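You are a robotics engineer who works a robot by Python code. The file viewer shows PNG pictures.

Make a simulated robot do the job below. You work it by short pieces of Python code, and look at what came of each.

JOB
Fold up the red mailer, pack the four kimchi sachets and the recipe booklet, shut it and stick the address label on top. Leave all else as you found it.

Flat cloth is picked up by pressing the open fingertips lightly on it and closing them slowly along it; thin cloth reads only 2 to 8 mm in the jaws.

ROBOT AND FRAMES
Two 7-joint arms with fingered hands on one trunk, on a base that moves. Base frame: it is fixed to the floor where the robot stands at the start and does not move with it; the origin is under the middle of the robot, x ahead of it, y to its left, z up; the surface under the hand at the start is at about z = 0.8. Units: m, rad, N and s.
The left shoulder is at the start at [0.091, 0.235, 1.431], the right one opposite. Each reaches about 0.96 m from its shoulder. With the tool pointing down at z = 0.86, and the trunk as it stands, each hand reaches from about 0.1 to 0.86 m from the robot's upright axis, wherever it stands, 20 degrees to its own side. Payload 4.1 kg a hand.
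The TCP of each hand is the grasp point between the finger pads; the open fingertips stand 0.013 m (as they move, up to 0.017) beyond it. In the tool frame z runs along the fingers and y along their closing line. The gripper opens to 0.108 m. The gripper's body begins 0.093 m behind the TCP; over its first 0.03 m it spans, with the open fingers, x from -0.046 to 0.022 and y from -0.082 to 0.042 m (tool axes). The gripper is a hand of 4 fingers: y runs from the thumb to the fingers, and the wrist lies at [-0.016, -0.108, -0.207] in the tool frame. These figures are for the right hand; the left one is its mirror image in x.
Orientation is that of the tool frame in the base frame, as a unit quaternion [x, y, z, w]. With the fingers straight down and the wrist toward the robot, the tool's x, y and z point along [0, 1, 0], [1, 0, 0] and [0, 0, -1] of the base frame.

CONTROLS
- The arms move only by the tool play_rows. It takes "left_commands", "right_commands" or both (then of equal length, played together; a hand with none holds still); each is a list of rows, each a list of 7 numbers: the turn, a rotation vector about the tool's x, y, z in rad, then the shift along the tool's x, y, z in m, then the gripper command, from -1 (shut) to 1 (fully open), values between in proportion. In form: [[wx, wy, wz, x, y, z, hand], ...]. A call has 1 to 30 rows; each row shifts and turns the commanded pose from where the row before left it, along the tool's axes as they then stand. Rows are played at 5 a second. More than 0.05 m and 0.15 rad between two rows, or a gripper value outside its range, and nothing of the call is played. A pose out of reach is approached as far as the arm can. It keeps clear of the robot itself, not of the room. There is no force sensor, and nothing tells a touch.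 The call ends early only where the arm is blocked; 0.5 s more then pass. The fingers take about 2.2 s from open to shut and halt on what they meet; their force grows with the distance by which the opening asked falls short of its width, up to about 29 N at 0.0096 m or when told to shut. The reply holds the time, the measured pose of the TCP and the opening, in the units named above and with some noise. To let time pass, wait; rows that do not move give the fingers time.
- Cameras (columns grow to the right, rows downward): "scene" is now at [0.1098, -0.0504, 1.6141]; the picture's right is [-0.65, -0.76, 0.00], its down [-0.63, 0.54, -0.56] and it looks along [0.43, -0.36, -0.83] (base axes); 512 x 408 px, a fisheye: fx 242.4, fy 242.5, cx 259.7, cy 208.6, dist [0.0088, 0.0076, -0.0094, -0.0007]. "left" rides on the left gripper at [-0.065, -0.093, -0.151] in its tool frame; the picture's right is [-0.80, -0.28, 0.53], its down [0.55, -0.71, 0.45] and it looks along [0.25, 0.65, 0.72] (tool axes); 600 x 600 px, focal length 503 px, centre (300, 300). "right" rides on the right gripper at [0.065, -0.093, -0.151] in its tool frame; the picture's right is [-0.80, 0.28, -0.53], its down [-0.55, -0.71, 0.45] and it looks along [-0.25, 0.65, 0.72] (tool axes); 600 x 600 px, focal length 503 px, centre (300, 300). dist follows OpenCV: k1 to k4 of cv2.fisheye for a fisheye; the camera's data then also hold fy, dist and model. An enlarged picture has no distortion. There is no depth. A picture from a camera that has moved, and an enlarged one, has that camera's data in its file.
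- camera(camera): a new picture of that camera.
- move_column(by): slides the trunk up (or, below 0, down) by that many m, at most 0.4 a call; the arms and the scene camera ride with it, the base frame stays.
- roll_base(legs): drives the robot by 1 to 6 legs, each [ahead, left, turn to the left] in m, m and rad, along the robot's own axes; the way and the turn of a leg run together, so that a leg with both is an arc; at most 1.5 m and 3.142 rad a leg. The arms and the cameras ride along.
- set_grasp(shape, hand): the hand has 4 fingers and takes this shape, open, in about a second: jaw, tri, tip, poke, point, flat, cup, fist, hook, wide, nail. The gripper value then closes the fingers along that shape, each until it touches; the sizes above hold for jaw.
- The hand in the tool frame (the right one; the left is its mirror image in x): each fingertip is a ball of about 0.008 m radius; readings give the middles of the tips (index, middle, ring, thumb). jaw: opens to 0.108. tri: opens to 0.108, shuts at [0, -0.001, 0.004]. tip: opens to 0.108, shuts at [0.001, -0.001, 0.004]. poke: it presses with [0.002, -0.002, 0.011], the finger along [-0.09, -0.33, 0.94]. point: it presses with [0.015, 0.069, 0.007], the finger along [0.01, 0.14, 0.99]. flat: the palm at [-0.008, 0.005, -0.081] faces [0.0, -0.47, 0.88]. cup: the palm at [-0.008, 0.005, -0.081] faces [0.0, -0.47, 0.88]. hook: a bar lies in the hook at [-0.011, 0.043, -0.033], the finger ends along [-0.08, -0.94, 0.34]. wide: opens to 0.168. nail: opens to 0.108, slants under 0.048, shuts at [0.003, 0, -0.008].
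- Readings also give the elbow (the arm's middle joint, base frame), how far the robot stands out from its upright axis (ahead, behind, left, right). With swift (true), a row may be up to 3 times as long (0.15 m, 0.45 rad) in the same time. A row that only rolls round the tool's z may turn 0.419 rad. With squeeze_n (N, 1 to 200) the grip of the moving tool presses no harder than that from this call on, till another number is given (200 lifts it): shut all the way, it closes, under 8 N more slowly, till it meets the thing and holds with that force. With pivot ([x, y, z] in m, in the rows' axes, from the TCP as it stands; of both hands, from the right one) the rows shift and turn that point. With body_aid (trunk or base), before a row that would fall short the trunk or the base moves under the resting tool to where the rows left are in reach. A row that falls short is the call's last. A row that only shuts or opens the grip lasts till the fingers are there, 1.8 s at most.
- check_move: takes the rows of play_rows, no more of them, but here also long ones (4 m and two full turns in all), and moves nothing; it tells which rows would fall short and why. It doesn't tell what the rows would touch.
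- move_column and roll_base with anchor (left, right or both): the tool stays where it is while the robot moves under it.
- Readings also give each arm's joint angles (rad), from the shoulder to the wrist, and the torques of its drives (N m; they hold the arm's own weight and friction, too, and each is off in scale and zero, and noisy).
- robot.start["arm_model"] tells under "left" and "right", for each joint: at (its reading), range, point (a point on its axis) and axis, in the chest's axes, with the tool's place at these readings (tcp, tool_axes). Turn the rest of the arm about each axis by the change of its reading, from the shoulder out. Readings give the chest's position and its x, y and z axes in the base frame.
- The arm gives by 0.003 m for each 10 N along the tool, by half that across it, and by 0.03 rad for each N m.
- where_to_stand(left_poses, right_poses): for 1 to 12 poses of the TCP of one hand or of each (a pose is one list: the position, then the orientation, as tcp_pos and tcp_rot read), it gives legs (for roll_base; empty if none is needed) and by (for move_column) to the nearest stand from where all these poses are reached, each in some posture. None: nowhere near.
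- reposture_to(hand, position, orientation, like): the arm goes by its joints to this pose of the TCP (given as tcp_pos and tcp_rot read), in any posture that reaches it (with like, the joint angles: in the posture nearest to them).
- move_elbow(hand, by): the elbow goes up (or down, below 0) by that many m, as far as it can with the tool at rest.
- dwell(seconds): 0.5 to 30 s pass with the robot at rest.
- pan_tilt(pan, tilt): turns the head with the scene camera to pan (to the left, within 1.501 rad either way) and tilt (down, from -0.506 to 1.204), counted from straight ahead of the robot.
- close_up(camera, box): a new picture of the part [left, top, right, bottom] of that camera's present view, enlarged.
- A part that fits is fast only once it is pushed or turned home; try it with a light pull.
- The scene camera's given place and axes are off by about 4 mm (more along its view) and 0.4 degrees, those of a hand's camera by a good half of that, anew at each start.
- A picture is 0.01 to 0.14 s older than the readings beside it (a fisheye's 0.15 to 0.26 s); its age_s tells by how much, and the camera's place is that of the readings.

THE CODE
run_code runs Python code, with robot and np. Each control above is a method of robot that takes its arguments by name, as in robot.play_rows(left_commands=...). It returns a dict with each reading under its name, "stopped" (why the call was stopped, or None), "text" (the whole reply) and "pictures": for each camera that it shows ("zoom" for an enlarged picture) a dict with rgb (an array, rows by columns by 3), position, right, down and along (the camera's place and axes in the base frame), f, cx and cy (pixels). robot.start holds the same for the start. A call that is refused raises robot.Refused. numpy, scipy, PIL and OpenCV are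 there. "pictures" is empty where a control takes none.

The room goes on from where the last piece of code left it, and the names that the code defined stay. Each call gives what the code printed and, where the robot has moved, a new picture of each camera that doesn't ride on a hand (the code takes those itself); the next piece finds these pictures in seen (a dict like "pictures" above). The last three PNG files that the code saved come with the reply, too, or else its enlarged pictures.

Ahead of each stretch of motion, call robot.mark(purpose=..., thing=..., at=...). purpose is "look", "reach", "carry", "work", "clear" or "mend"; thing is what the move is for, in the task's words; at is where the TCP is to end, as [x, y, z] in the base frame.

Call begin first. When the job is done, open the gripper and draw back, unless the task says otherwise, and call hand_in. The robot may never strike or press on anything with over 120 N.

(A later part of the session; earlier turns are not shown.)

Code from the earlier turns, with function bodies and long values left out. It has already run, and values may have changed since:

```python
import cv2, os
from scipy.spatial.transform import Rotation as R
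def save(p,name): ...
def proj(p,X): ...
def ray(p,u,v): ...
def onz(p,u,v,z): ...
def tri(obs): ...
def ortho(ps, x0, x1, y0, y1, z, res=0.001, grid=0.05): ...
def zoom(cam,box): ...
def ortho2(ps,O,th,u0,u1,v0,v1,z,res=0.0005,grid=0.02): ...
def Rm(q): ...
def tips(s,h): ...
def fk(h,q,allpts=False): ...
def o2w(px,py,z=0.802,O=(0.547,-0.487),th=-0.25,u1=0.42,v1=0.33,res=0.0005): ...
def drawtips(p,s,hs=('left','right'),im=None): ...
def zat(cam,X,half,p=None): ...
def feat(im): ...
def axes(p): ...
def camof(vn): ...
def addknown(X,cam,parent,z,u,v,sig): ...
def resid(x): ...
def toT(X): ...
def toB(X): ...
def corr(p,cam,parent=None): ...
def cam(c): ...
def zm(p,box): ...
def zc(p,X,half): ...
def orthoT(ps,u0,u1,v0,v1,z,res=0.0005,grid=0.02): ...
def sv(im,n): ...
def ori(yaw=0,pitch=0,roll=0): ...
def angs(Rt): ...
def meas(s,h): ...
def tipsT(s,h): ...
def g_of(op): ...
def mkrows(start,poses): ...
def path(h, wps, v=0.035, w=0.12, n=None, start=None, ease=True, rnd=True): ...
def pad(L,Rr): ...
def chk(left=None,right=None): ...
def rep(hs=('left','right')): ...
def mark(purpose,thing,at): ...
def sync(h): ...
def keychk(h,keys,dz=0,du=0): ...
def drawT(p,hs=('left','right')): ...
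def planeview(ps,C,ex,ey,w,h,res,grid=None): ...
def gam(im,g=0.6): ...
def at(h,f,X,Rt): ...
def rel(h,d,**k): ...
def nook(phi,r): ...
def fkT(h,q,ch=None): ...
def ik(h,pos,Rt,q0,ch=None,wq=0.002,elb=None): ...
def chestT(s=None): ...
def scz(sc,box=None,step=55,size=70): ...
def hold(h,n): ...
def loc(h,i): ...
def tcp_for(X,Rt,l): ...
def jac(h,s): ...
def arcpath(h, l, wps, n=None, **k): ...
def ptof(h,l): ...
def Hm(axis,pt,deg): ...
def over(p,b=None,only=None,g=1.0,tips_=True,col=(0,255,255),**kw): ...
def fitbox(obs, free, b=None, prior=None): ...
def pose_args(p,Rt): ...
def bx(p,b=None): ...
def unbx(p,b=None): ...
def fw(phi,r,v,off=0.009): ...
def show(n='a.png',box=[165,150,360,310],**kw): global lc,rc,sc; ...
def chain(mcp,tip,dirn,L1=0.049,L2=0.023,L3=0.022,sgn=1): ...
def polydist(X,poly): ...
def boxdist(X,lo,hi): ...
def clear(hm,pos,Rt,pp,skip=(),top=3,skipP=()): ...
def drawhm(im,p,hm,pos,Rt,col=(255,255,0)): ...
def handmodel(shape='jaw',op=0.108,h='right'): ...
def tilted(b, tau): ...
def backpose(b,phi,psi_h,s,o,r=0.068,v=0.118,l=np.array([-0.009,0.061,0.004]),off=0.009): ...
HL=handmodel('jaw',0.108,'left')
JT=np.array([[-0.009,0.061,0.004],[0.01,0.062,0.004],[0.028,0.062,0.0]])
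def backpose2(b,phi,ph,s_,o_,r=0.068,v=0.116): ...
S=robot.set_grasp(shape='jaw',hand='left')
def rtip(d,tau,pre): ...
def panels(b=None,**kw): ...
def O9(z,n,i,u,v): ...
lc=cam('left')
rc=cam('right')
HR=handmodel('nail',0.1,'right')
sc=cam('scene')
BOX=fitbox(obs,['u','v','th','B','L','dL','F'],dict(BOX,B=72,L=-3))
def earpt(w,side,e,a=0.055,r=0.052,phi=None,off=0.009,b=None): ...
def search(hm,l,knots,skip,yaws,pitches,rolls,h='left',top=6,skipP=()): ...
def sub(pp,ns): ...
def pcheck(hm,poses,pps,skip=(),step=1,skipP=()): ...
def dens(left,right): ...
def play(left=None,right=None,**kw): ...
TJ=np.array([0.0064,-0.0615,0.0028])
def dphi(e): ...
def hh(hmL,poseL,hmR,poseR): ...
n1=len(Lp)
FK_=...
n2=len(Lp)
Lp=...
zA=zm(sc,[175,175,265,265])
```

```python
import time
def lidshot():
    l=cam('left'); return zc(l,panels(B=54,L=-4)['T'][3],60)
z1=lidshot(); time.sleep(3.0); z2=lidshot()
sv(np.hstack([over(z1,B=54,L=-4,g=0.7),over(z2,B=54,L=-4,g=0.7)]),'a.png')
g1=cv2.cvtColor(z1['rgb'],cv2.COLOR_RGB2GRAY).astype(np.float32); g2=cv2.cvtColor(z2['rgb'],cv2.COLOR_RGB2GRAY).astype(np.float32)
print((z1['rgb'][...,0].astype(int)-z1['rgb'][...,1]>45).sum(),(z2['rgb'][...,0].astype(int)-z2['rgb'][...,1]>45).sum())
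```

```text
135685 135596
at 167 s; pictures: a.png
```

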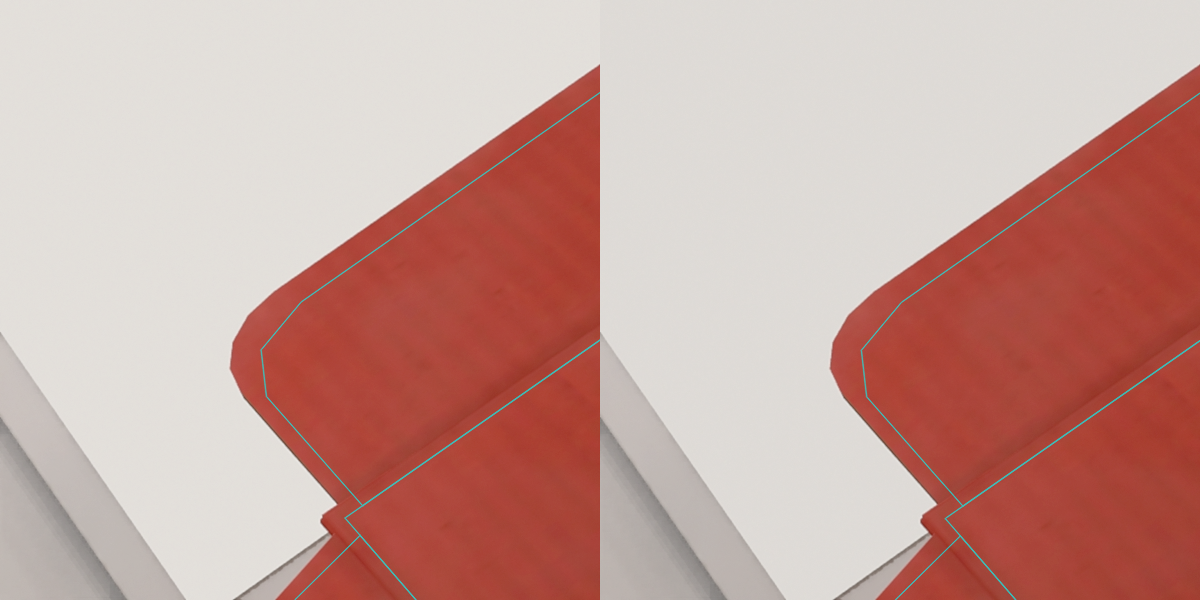

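```python
BOX.update(B=55,L=-3,F=64,eFL=72,eBL=71,u=-0.1242,th=3.15)
def contact(hm,pos,Rt,poly,n,parts=None):
    # slide the hand along n (outward) until it just touches the panel
    N,Pp,Rr=hm; k=np.ones(len(N),bool) if parts is None else np.isin(N,parts); X=pos+Pp[k]@Rt.T
    for d in np.arange(0.05,-0.03,-0.0005):
        dd=polydist(X+n*d,poly)-Rr[k]-0.001
        if dd.min()<=0: return pos+n*d,N[k][dd.argmin()]
    return pos,None
def sidept(side,sg,r,u,b=None):
    a=np.radians(sg); b=b or BOX
    return bx([u,side*(0.129+r*np.cos(a)),0.001+r*np.sin(a)],b), R.from_euler('Z',b['th'],degrees=True).apply([0,side*np.sin(a),-np.cos(a)])
SK=[(0,0.066,-0.069,(-8,58,0)),(15,0.066,-0.069,(-8,58,0)),(35,0.066,-0.068,(-14,54,-5)),(55,0.066,-0.064,(-28,48,-10)),(72,0.066,-0.055,(-48,40,-10)),(85,0.066,-0.04,(-66,32,-6)),(90,0.068,-0.022,(-87,25,0))]
keys=[]
for sg,r_,u_,o_ in SK:
    X,n=sidept(1,sg,r_,u_); Rt=ori(*o_); pp=panels(sL=sg,eFL=max(72,min(sg,88)),eBL=max(71,min(sg,88)))
    p_,who=contact(HL,X-Rt@JT[0],Rt,pp['sL'],n,('i2','i1','m2','m1','r2','r1')); keys.append((p_,Rt,1.0))
    print(sg,who,(unbx(p_+Rt@JT[0])*1000).round(0),clear(HL,p_,Rt,pp,skipP=('sL','aL'),top=3))
p0,Rt0,_=keys[0]
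A=path('left',[(p0+[-0.04,0,0.03],Rt0,None),(p0+[-0.03,0,-0.008],None,None),(p0+[0,0,-0.008],None,None)],v=0.03)
pcheck(HL,A,panels())
Lp=A+path('left',keys,v=0.018,start=A[-1]); chk(Lp)
q=S['left_joint angles']
for p_,Rt,g in Lp[::3]:
    q,e,el=ik('left',p_,Rt,q); print(q.round(2),round(e,4),el.round(2))
```

```text
0 i1 [-69. 195. -22.] [(-2.2, 'r1', 'bL'), (7.9, 'm2', 'table'), (60.1, 'i1', 'base')]
15 i1 [-69. 198.  -3.] [(4.6, 'm1', 'bL'), (8.1, 'm2', 'table'), (58.6, 'i2', 'eFL')]
35 i1 [-68. 194.  24.] [(1.5, 'i1', 'bL'), (17.9, 'm2', 'table'), (49.0, 'i2', 'eFL')]
55 i2 [-64. 175.  50.] [(-1.7, 'i1', 'bL'), (26.2, 'i2', 'eFL'), (38.2, 'r2', 'table')]
72 i2 [-55. 158.  61.] [(4.2, 'i1', 'bL'), (6.1, 'i2', 'eFL'), (49.9, 'r2', 'table')]
85 i2 [-40. 144.  66.] [(3.0, 'i2', 'eFL'), (5.7, 'i2', 'bL'), (13.6, 't2', 'table')]
90 m2 [-22. 138.  69.] [(2.5, 'i2', 'eFL'), (4.9, 'm2', 'bL'), (10.5, 't2', 'table')]
[(55.7, 'i2', 'eFL'), (50.7, 'i2', 'eFL'), (53.4, 'm2', 'sL'), (29.9, 'm2', 'sL'), (14.3, 'm2', 'sL'), (18.9, 'r2', 'bL'), (10.5, 'r1', 'bL'), (4.6, 'r1', 'bL')]
left hand would fall short: row 21, 22, 23, 24, 25, 27 (row 21: joint 3, 7 at its end (1 is at the shoulder); short by 0.006 m and 0.052 rad; another posture of the arm reaches the last pose; with body_aid the robot looks for a place from which the rows are in reach)
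left fingertips at the last pose, as now bent (base frame): [[0.436, -0.308, 0.871], [0.454, -0.313, 0.872], [0.47, -0.315, 0.876], [0.473, -0.203, 0.822]]
[-0.66  0.72 -0.58  2.05 -2.05 -0.58  2.36] 0.0 [-0.73  0.47  0.25]
[-0.5   0.66 -0.69  1.68 -2.27 -0.87  2.63] 0.0 [-0.69  0.46  0.21]
[-0.36  0.57 -0.72  1.39 -2.34 -0.98  2.77] 0.0 [-0.64  0.43  0.17]
[-0.36  0.58 -0.71  1.43 -2.32 -0.95  2.75] 0.0 [-0.64  0.43  0.18]
[-0.37  0.74 -0.72  1.66 -2.23 -0.77  2.79] 0.0 [-0.64  0.48  0.21]
[-0.18  1.02 -0.87  1.81 -2.2  -0.57  3.  ] 0.0 [-0.56  0.56  0.27]
[ 0.76  1.18 -1.99  1.79 -1.86 -0.87  3.  ] 0.0004 [-0.34  0.57  0.39]
[ 1.3   0.97 -2.57  1.76 -1.75 -0.97  3.  ] 0.0149 [-0.21  0.49  0.47]
[ 1.43  0.92 -2.57  1.73 -1.92 -0.82  3.  ] 0.035 [-0.19  0.46  0.51]
at 169 s; pictures: scene
```

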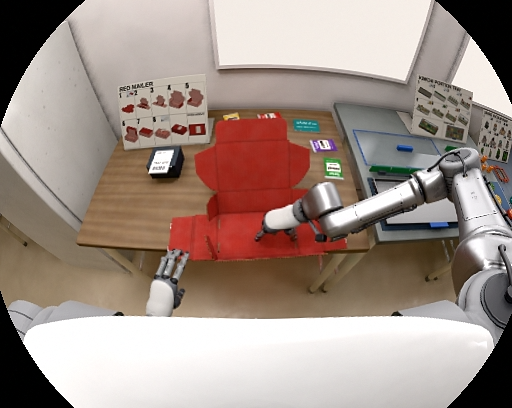

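```python
SK=[(0,0.137,-0.075,(-62,52,0)),(15,0.137,-0.072,(-62,52,0)),(35,0.137,-0.058,(-68,46,0)),(55,0.137,-0.036,(-78,37,0)),(75,0.135,-0.016,(-85,27,0)),(90,0.132,-0.008,(-87,20,0))]
keys=[]
for sg,r_,u_,o_ in SK:
    X,n=sidept(1,sg,r_,u_); Rt=ori(*o_); pp=panels(sL=sg,eFL=max(72,min(sg,88)),eBL=max(71,min(sg,88)))
    p_,who=contact(HL,X-Rt@JT[1],Rt,pp['bL'],n,('i2','i1','m2','m1','r2','r1')); keys.append((p_,Rt,1.0))
    print(sg,who,(unbx(p_+Rt@JT[1])*1000).round(0),clear(HL,p_,Rt,pp,skipP=('bL',),top=3))
p0,Rt0,_=keys[0]
A=path('left',[([-0.285,0.25,0.075],ori(-28,20,0),None),([-0.27,0.32,0.04],ori(-60,24,0),None),(p0+[-0.016,0.034,0.02],Rt0,None),(p0+[-0.014,0.028,-0.008],None,None),(p0+[0,0,-0.008],None,None)],v=0.03)
pcheck(HL,A,panels())
B_=path('left',keys,v=0.02,start=A[-1]); chk(A); chk(A[::2]+B_)
q=S['left_joint angles']
for p_,Rt,g in (A+B_)[::4]:
    q,e,el=ik('left',p_,Rt,q); print(q.round(2),round(e,4),el.round(2))
```

```text
0 r1 [-75. 266. -27.] [(6.4, 'r2', 'table'), (45.6, 'i2', 'aL'), (50.4, 'i2', 'sL')]
15 m1 [-72. 267.  17.] [(14.4, 'r2', 'table'), (40.6, 'i2', 'aL'), (46.0, 'i2', 'sL')]
35 i1 [-58. 252.  65.] [(38.8, 't2', 'table'), (40.8, 'i2', 'aL'), (47.1, 'i2', 'sL')]
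55 i1 [-36. 218. 106.] [(26.6, 't2', 'table'), (43.0, 'i2', 'aL'), (49.4, 'i2', 'sL')]
75 i2 [-16. 173. 129.] [(40.0, 'i2', 'eFL'), (42.0, 'i2', 'aL'), (48.4, 'i2', 'sL')]
90 m2 [ -8. 137. 133.] [(36.9, 'i2', 'eFL'), (39.2, 'm2', 'aL'), (45.6, 'm2', 'sL')]
[(59.7, 'i2', 'eFL'), (59.3, 'i2', 'eFL'), (59.2, 'i2', 'eFL'), (59.9, 'i2', 'eFL'), (61.9, 'i2', 'eFL'), (65.0, 'i2', 'eFL'), (71.5, 'i2', 'eFL'), (73.3, 'm2', 'bL'), (67.0, 'm2', 'bL'), (60.8, 'm2', 'bL'), (54.9, 'm2', 'bL'), (41.6, 'm2', 'bL'), (26.1, 'm2', 'bL'), (11.6, 'm2', 'bL'), (6.9, 'm2', 'bL'), (19.6, 'm2', 'bL'), (14.8, 'r2', 'table'), (8.7, 'r1', 'bL'), (6.0, 'r1', 'bL')]
every row is in reach
left fingertips at the last pose, as now bent (base frame): [[0.39, -0.177, 0.766], [0.408, -0.173, 0.767], [0.424, -0.166, 0.77], [0.387, -0.099, 0.672]]
every row is in reach
left fingertips at the last pose, as now bent (base frame): [[0.431, -0.307, 0.935], [0.448, -0.312, 0.935], [0.465, -0.314, 0.939], [0.468, -0.198, 0.895]]
[-0.68  0.72 -0.55  2.1  -2.   -0.52  2.3 ] 0.0 [-0.74  0.47  0.26]
[-0.48  1.11 -0.78  2.26 -1.22 -0.52  1.76] 0.0001 [-0.65  0.57  0.32]
[-0.56  1.12 -0.41  2.09 -0.98  0.18  1.53] 0.0001 [-0.65  0.58  0.34]
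[-0.44  0.88 -0.31  1.62 -0.68  0.87  1.01] 0.0 [-0.65  0.53  0.26]
[-0.24  0.64 -0.38  1.07 -0.53  1.31  0.69] 0.0 [-0.59  0.46  0.18]
[-0.25  0.64 -0.38  1.16 -0.55  1.24  0.73] 0.0 [-0.59  0.46  0.18]
[-0.29  0.78 -0.35  1.46 -0.61  1.09  0.94] 0.0 [-0.6   0.51  0.22]
[-0.1   0.98 -0.45  1.64 -0.77  1.    1.24] 0.0 [-0.53  0.56  0.27]
[ 0.21  1.06 -0.63  1.76 -1.05  0.93  1.64] 0.0 [-0.44  0.57  0.3 ]
at 171 s; pictures: scene
```

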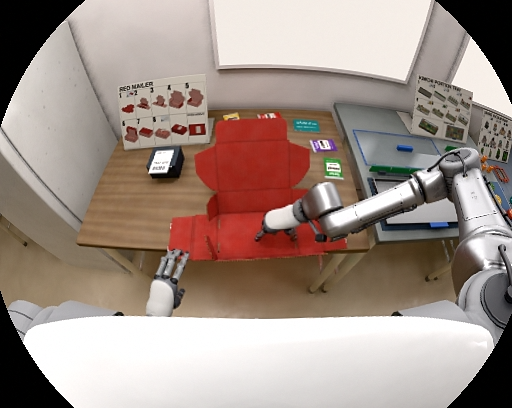

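```python
show('a.png'); rep()
sv(cv2.resize(sc['rgb'],None,fx=2,fy=2,interpolation=cv2.INTER_CUBIC),'b.png')
print(len(A),len(B_))
for p in A[::3]+[A[-1]]: print('A',(p[0]*1000).round(0),angs(p[1]).round(0),round(p[2],2))
for p in B_[::2]+[B_[-1]]: print('B',(p[0]*1000).round(0),angs(p[1]).round(0),round(p[2],2),(unbx(p[0]+p[1]@JT[1])*1000).round(0))
```

```text
left tcp [-287.2  207.5   79.2] err [0.4 1.  1.6] ang [-9.7 48.   0.3] rerr 0.007 open 0.1046 jaw
   tips [[-245.6, 192.1, 121.2], [-242.5, 209.5, 122.9], [-241.6, 226.5, 125.5], [-324.3, 221.4, 32.1]]
   q [-0.686, 0.724, -0.559, 2.091, -2.021, -0.557, 2.323] elbow [-0.74  0.47  0.26]
   tau [-5.91, 6.91, 2.83, 7.95, -0.03, -0.61, -0.01]
right tcp [-148.   -45.9   11.9] err [1.  2.1 8.4] ang [87.   1.1 -0.2] rerr 0.016 open 0.094 nail
   tips [[-144.4, 8.5, 7.7], [-139.8, -51.9, 62.9], [-121.1, -56.2, 72.0], [-144.0, -103.7, 9.5]]
   q [1.108, 0.838, -1.906, 2.03, 0.595, -0.337, 0.41] elbow [-0.2  -0.44  0.4 ]
   tau [13.07, 6.39, 0.78, 1.88, 0.07, -0.88, -0.13]
t 161.2 chest [-0.59   0.005  0.493]
19 16
A [-287.  208.   77.] [-11.  47.   0.] 1.0
A [-286.  228.   76.] [-19.  34.   1.] 1.0
A [-283.  257.   71.] [-31.  20.  -0.] 1.0
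A [-274.  302.   49.] [-52.  23.  -0.] 1.0
A [-265.  327.    0.] [-61.  36.  -0.] 1.0
A [-257.  333.  -72.] [-62.  52.   0.] 1.0
A [-242.  303.  -81.] [-62.  52.   0.] 1.0
A [-242.  303.  -81.] [-62.  52.   0.] 1.0
B [-242.  303.  -78.] [-62.  52.   0.] 1.0 [-75. 266. -31.]
B [-240.  303.  -49.] [-62.  52.   0.] 1.0 [-73. 266.  -3.]
B [-233.  301.  -11.] [-64.  50.   0.] 1.0 [-67. 261.  34.]
B [-221.  295.   26.] [-69.  46.   0.] 1.0 [-57. 250.  67.]
B [-202.  281.   57.] [-75.  40.   0.] 1.0 [-42. 228.  94.]
B [-182.  261.   84.] [-81.  33.   0.] 1.0 [-29. 201. 114.]
B [-164.  234.  105.] [-85.  26.   0.] 1.0 [-15. 169. 129.]
B [-154.  209.  114.] [-87.  21.   0.] 1.0 [ -9. 141. 133.]
B [-153.  206.  116.] [-87.  20.   0.] 1.0 [ -8. 137. 133.]
at 173 s; pictures: a.png, b.png
```

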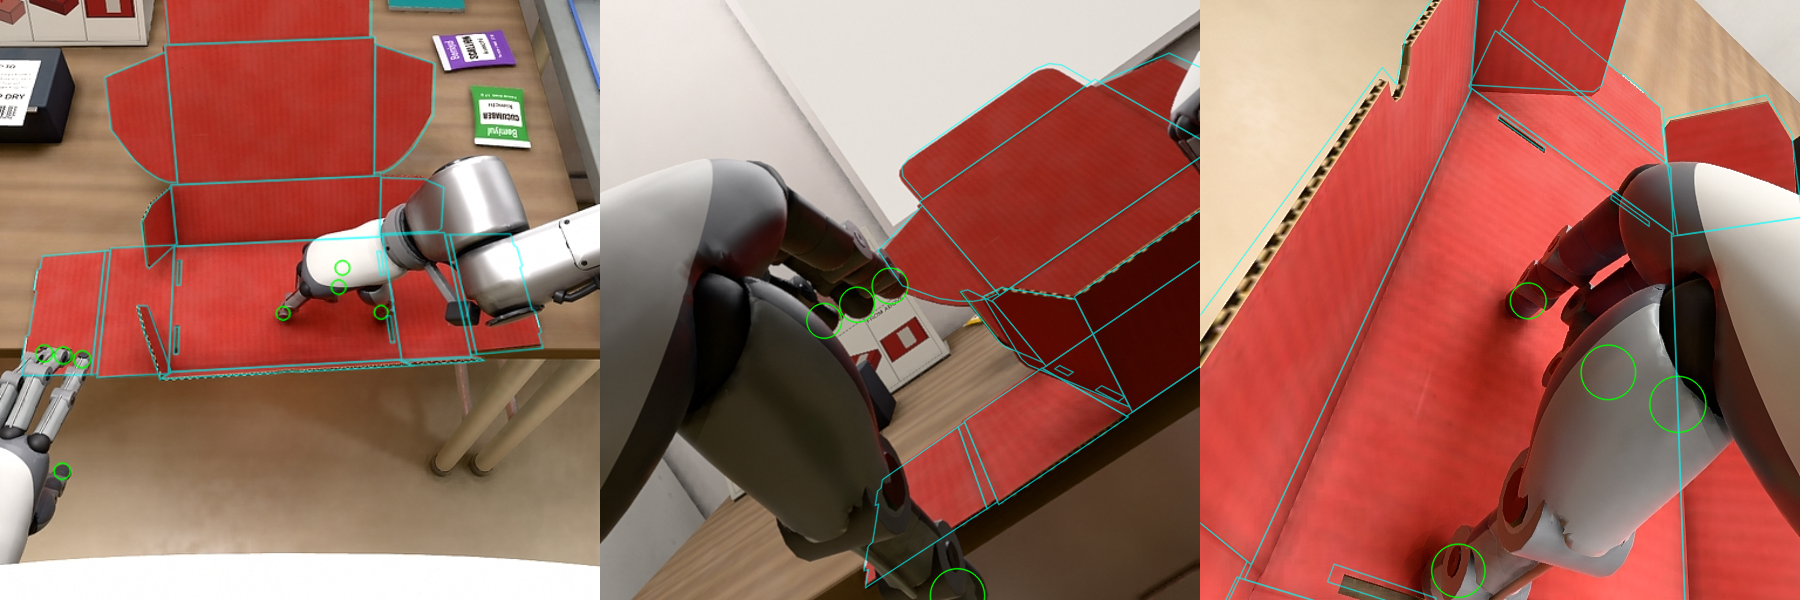

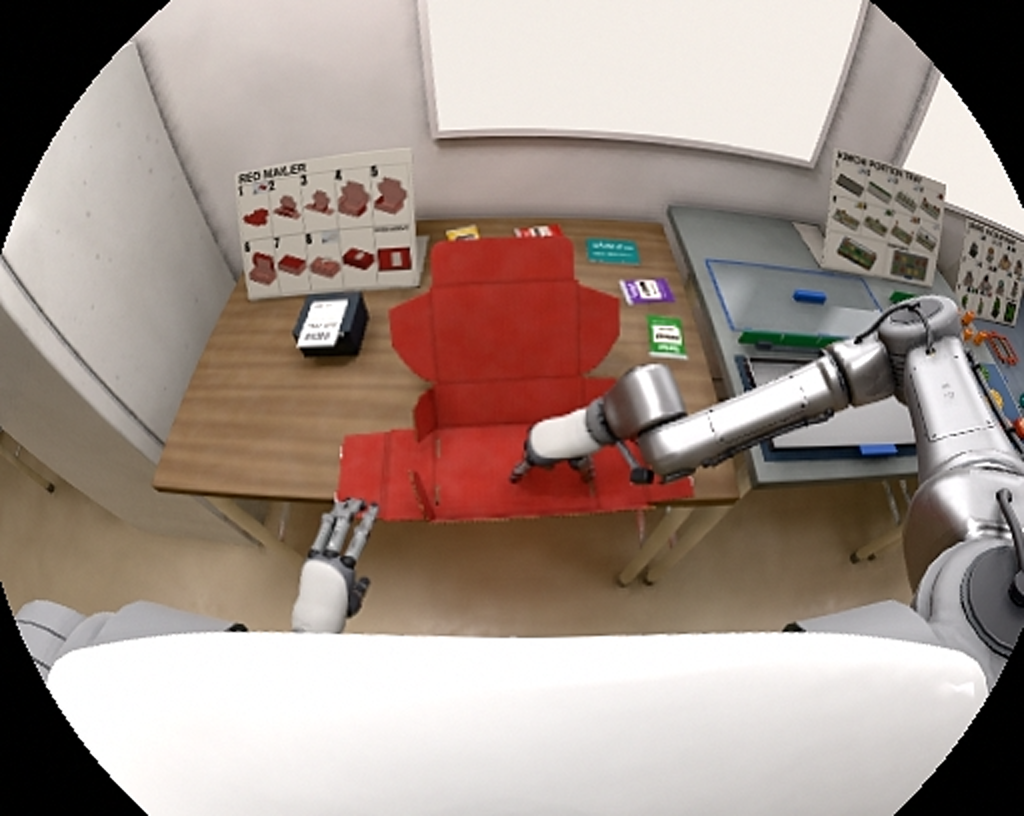

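```python
mark('reach','mailer left side wall',A[-1][0])
play(left=A,quiet=True)
mark('work','mailer left side wall',B_[-1][0])
play(left=B_[:7])
show('a.png',sL=35)
```

```text
left tcp [-221.6  296.9   27.5] err [-0.8  1.5  1.8] ang [-68.6  45.4  -0. ] rerr 0.003 open 0.1048 jaw
   tips [[-212.4, 251.7, 67.5], [-195.1, 256.9, 68.0], [-180.8, 265.8, 71.7], [-229.9, 337.7, -17.8]]
   q [-0.276, 0.864, -0.387, 1.529, -0.599, 1.047, 0.976] elbow [-0.59  0.53  0.24]
   tau [3.54, 12.52, 7.49, 5.22, 0.87, 1.18, -0.06]
t 179.2 chest [-0.59   0.005  0.494]
at 180 s; pictures: scene, a.png
```

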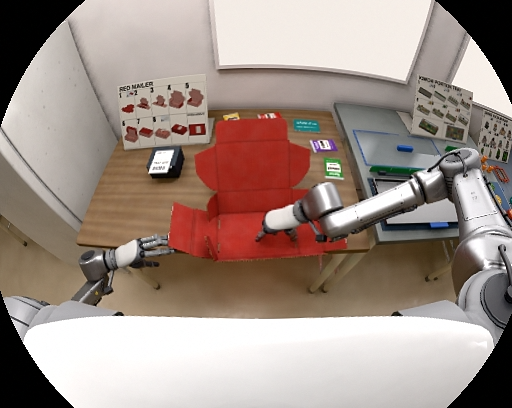

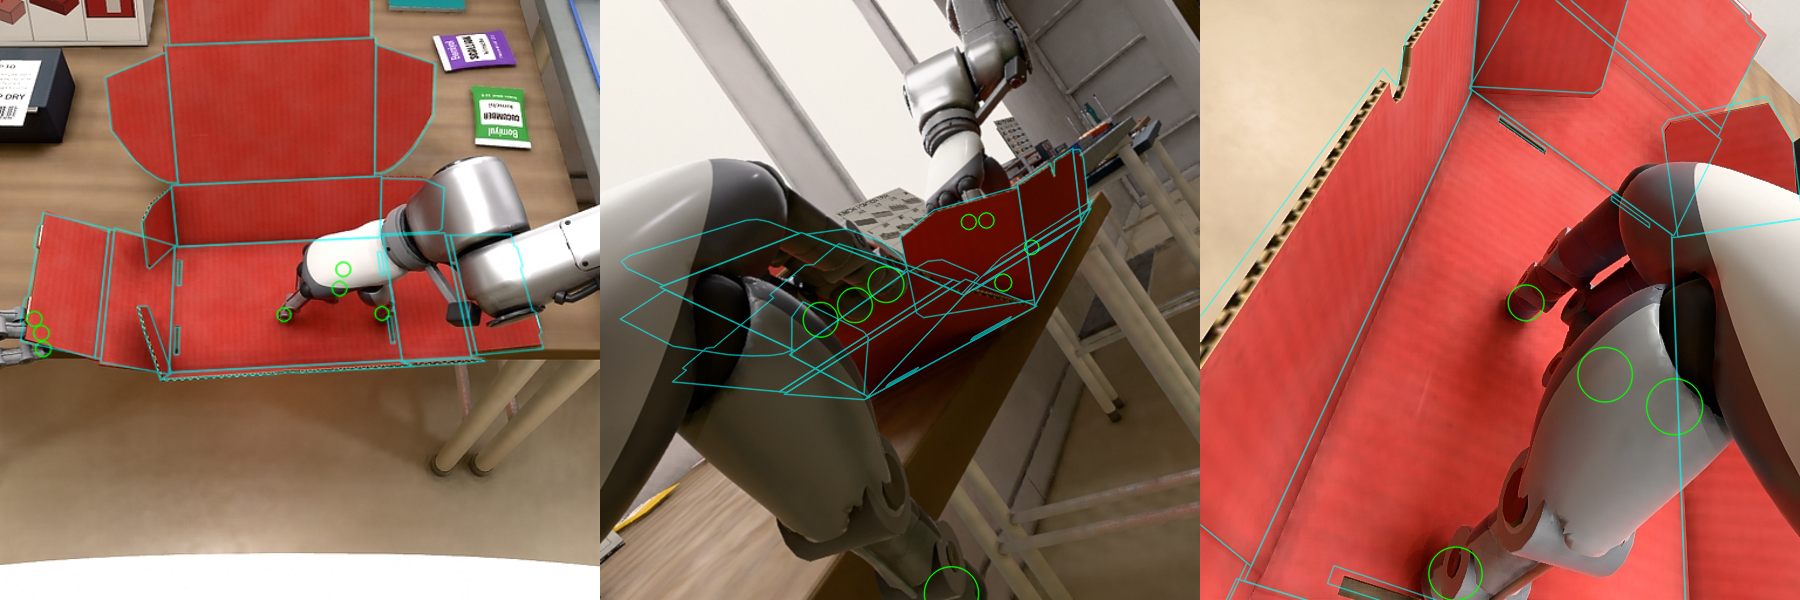

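```python
play(left=B_[7:])
show('a.png',sL=90,eFL=90,eBL=90)
sv(zm(sc,[185,190,265,270])['rgb'],'b.png')
```

```text
left tcp [-152.2  205.9  116.4] err [0.7 0.2 0.8] ang [-87.   20.2   0.2] rerr 0.005 open 0.1048 jaw
   tips [[-157.2, 147.4, 133.3], [-139.3, 146.1, 133.2], [-122.6, 149.0, 137.9], [-148.0, 262.6, 92.9]]
   q [0.307, 1.129, -0.761, 1.803, -1.033, 0.845, 1.679] elbow [-0.41  0.58  0.33]
   tau [12.58, 12.98, 9.43, 4.45, 1.23, 0.06, -0.01]
t 184.6 chest [-0.59   0.004  0.494]
at 186 s; pictures: scene, a.png, b.png
```

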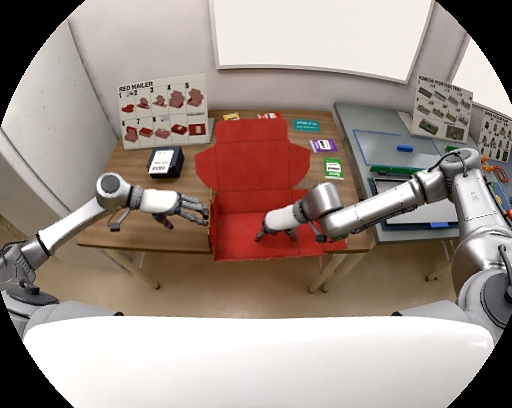

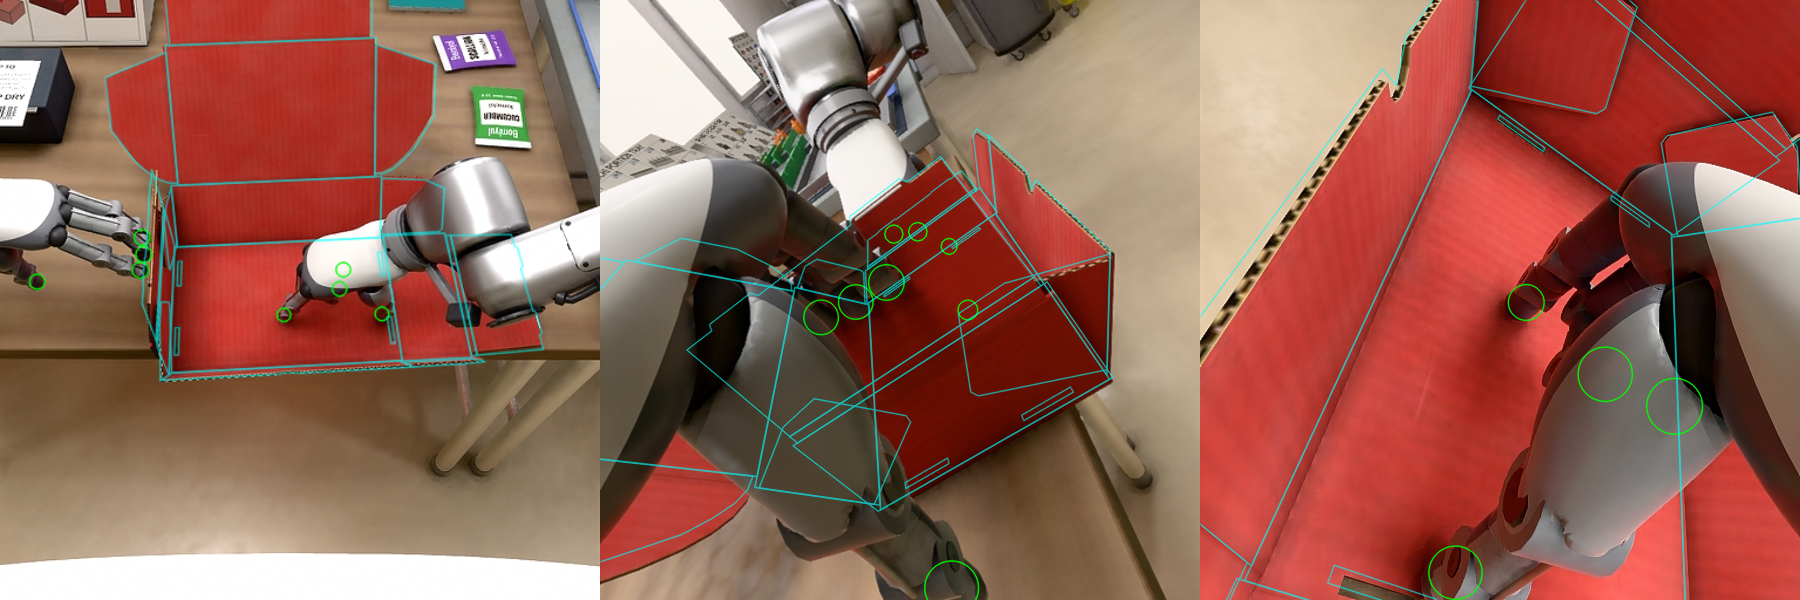

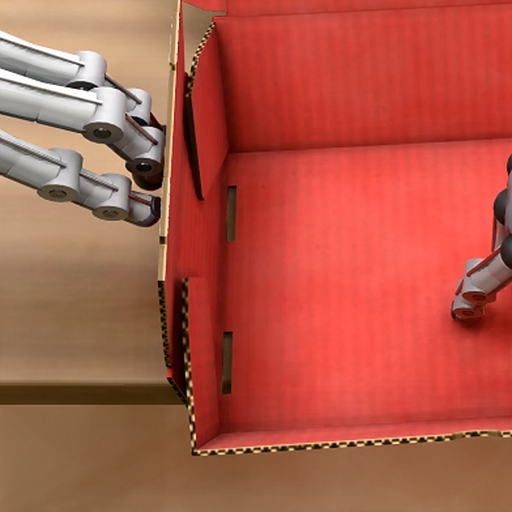

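```python
bb=dict(BOX,sL=90,eFL=90,eBL=90)
z1=zm(lc,[230,120,530,420]); z2=zm(rc,[250,0,600,350]); z3=zm(sc,[195,195,245,265])
sv(np.hstack([cv2.resize(gam(z1['rgb'],0.6),(900,900)),cv2.resize(over(z1,bb,g=0.6),(900,900))]),'a.png')
sv(np.hstack([cv2.resize(gam(z2['rgb'],0.7),(900,900)),cv2.resize(over(z2,bb,g=0.7),(900,900))]),'b.png')
print(z1['rgb'].shape,z2['rgb'].shape,z3['rgb'].shape)
sv(np.hstack([z3['rgb'],over(z3,bb)]),'c.png')
```

```text
(600, 600, 3) (600, 600, 3) (512, 512, 3)
at 188 s; pictures: a.png, b.png, c.png
```

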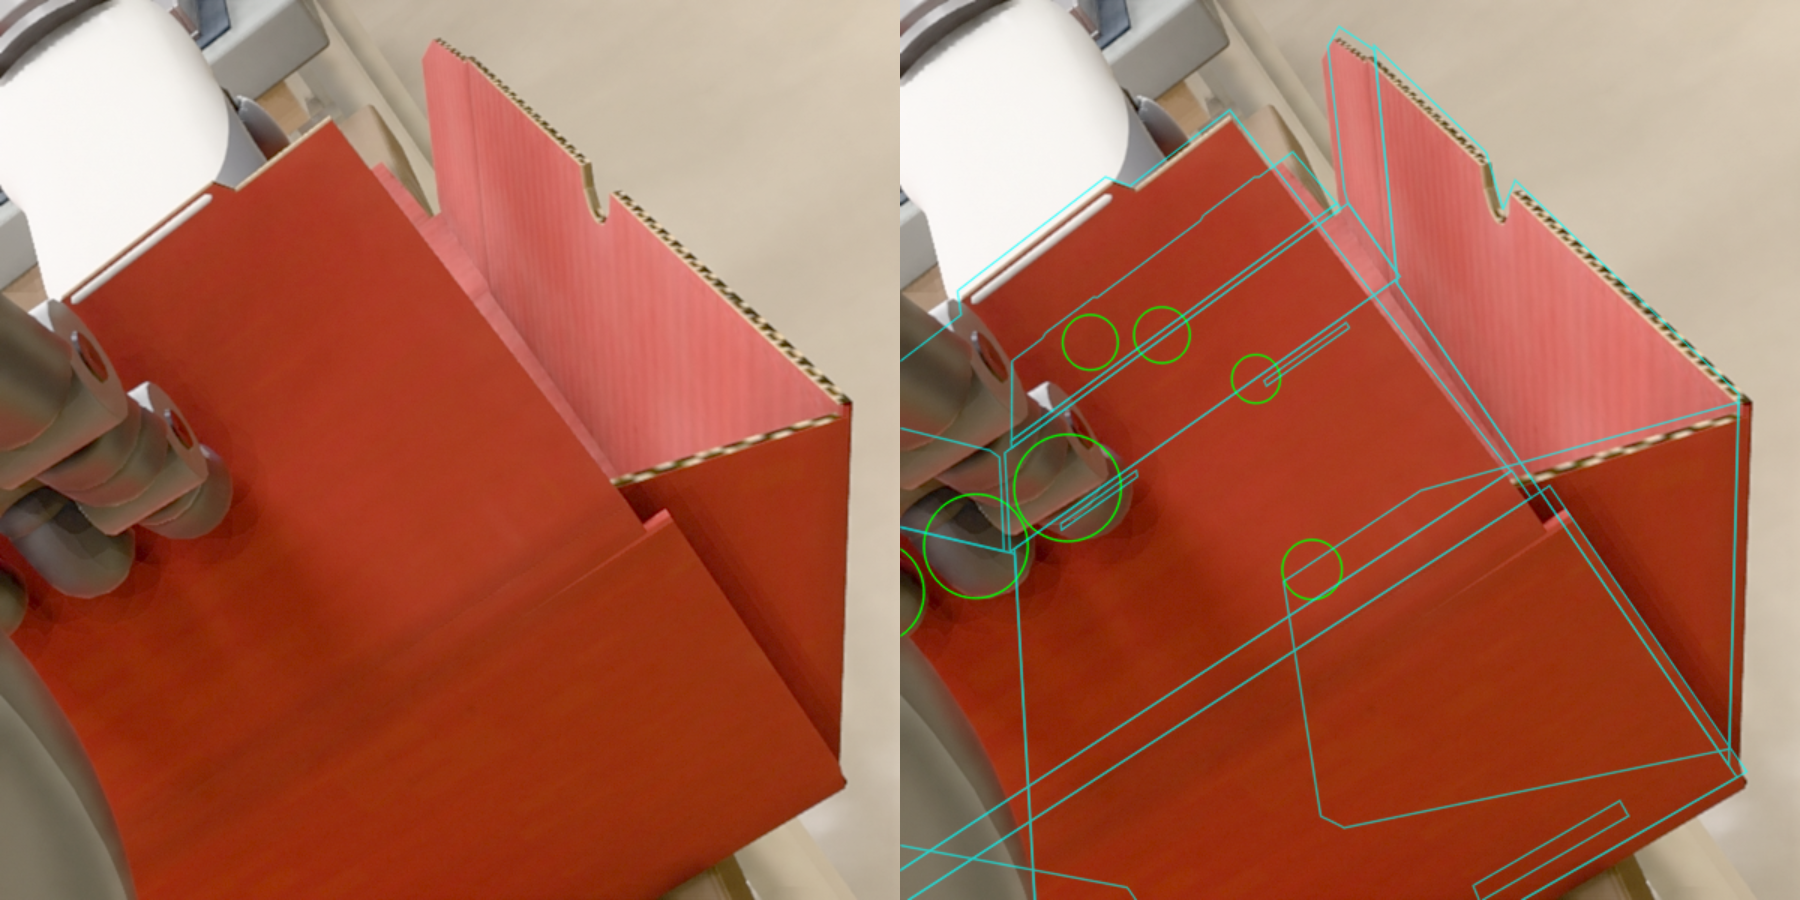

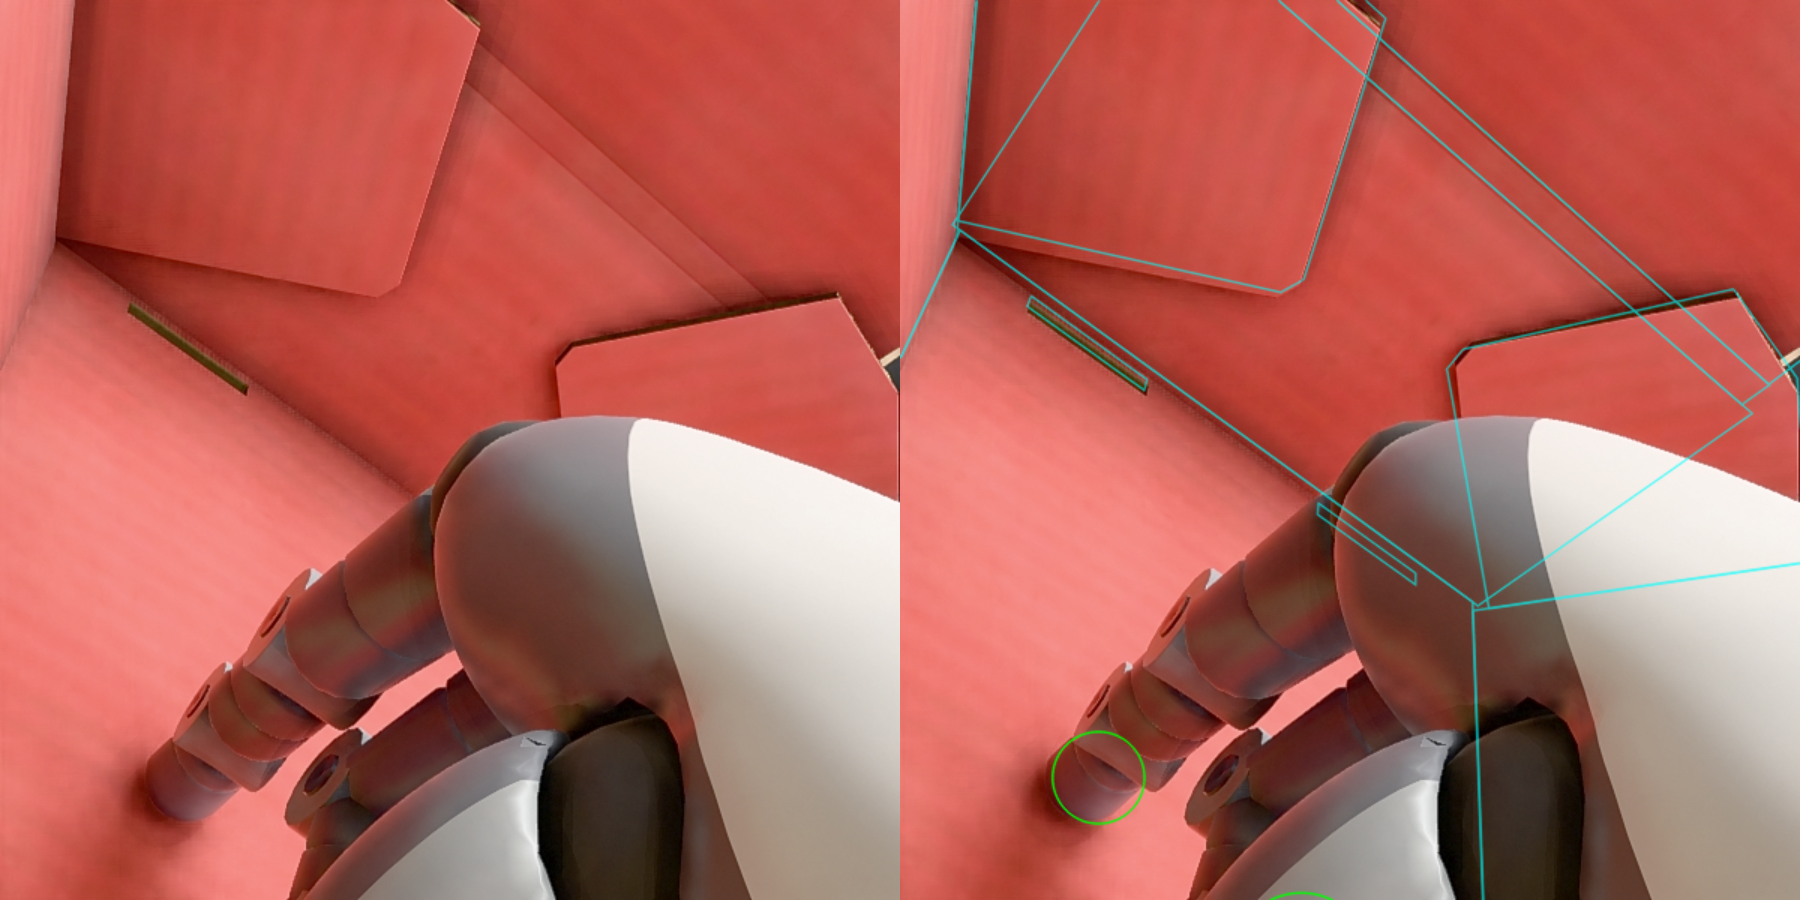

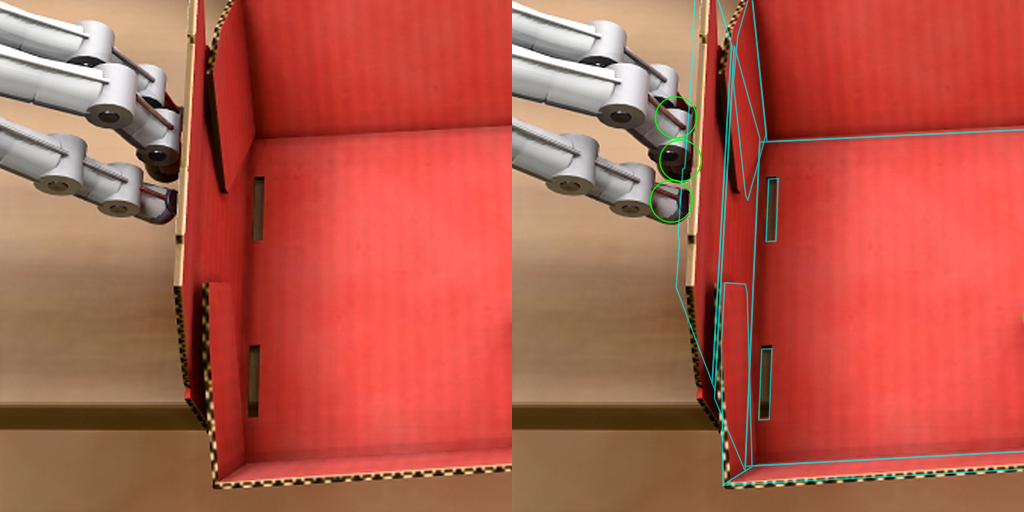

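```python
obs=[(z1,'sL',1,667/1.5,510/1.5),(z1,'sL',0,846/1.5,783/1.5),(z1,'bL',1,330/1.5,117/1.5),(z3,'bL',1,178,287),(z3,'sL',1,187,400)]
b2=fitbox(obs,['sL','aL','bL','u','v'],dict(bb,aL=5,bL=5,sL=85))
b3=fitbox(obs,['sL','aL','bL'],dict(bb,aL=5,bL=5,sL=85))
print([ (unbx(t)*1000).round(1) for t in tipsT(S,'left')])
```

```text
{'sL': 86.7, 'aL': -21.7, 'bL': 35.4, 'u': -0.1238, 'v': 0.0119} res mm [1.  0.8 0.3 0.3 1. ]
{'sL': 85.3, 'aL': -15.5, 'bL': 30.2} res mm [0.7 2.1 0.8 0.7 0.6]
[array([-25.3, 139.3, 133.3]), array([ -7.5, 136.9, 133.2]), array([  9.2, 138.9, 137.9]), array([ -9.9, 253.8,  92.9])]
at 188 s; pictures: none, as the robot has not moved
```

```python
BOX.update(sL=85,aL=7.5,bL=7.5,eFL=88,eBL=87)
def rtip(om,rho=0.052,side=1,u=-0.008,piv=(0.127,0.081),off=0.009,b=None):
    o=np.radians(om); return bx([u,side*(piv[0]-rho*np.sin(o)+off*np.cos(o)),piv[1]+rho*np.cos(o)+off*np.sin(o)],b)
Rl=ori(-87,20,0)
wps=[(rtip(o),Rl,1.0) for o in (15,30,45)]
Pa=arcpath('left',JT[1],wps,n=7)
mark('work','mailer left inner wall',Pa[-1][0])
play(left=Pa)
show('a.png',sL=90,aL=22,bL=22,eFL=95,eBL=95)
sv(zm(sc,[185,190,265,270])['rgb'],'b.png')
```

```text
left tcp [-150.2  165.2  107.5] err [0.4 0.4 0.8] ang [-87.   20.5   0.1] rerr 0.009 open 0.1048 jaw
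   tips [[-155.2, 106.8, 124.7], [-137.2, 105.6, 125.8], [-120.6, 108.4, 129.2], [-146.0, 221.8, 83.7]]
   q [0.356, 1.054, -0.812, 1.81, -1.126, 0.796, 1.773] elbow [-0.39  0.56  0.31]
   tau [13.79, 11.74, 8.58, 4.22, 0.87, 0.11, -0.02]
t 189.8 chest [-0.59   0.004  0.494]
at 191 s; pictures: scene, a.png, b.png
```

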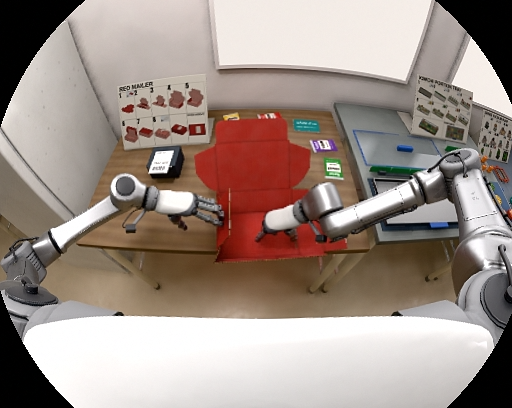

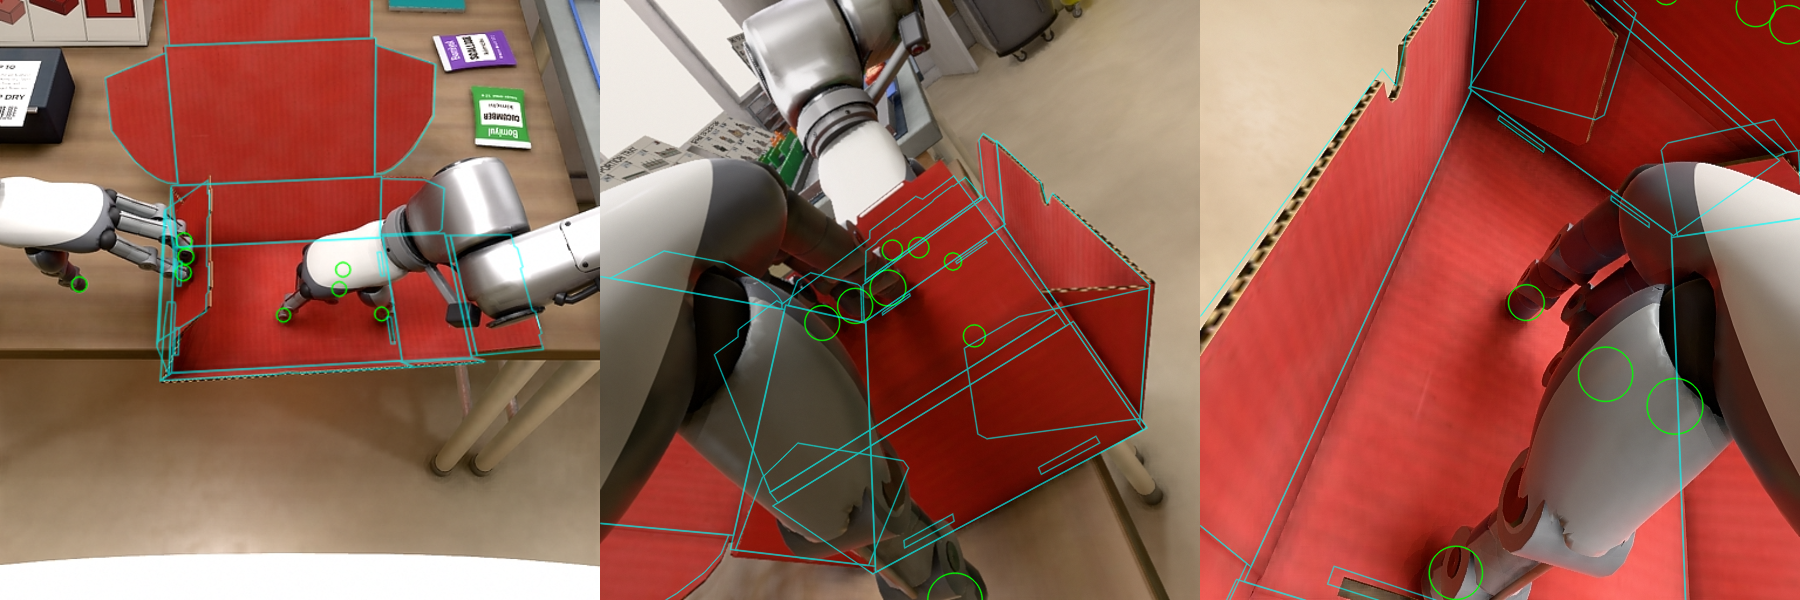

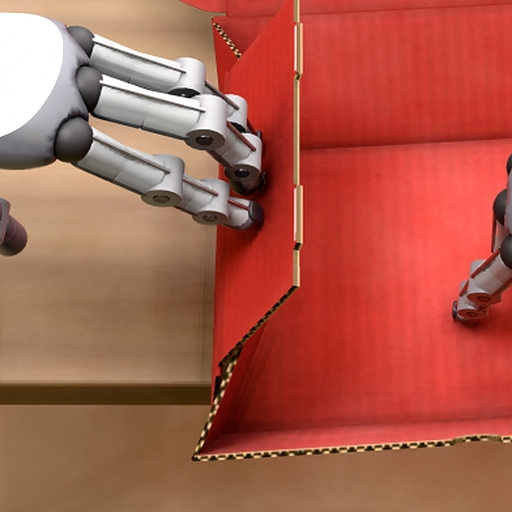

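```python
bb=dict(BOX,sL=100,aL=13,bL=13,eFL=115,eBL=115,F=62)
z1=zm(lc,[250,130,570,450]); z2=zm(rc,[250,0,600,350]); z3=zm(sc,[195,190,255,270])
sv(np.hstack([cv2.resize(gam(z1['rgb'],0.6),(900,900)),cv2.resize(over(z1,bb,g=0.6),(900,900))]),'a.png')
sv(np.hstack([cv2.resize(gam(z2['rgb'],0.6),(900,900)),cv2.resize(over(z2,bb,g=0.6),(900,900))]),'b.png')
sv(np.hstack([z3['rgb'],over(z3,bb)]),'c.png')
```

```text
at 193 s; pictures: a.png, b.png, c.png
```

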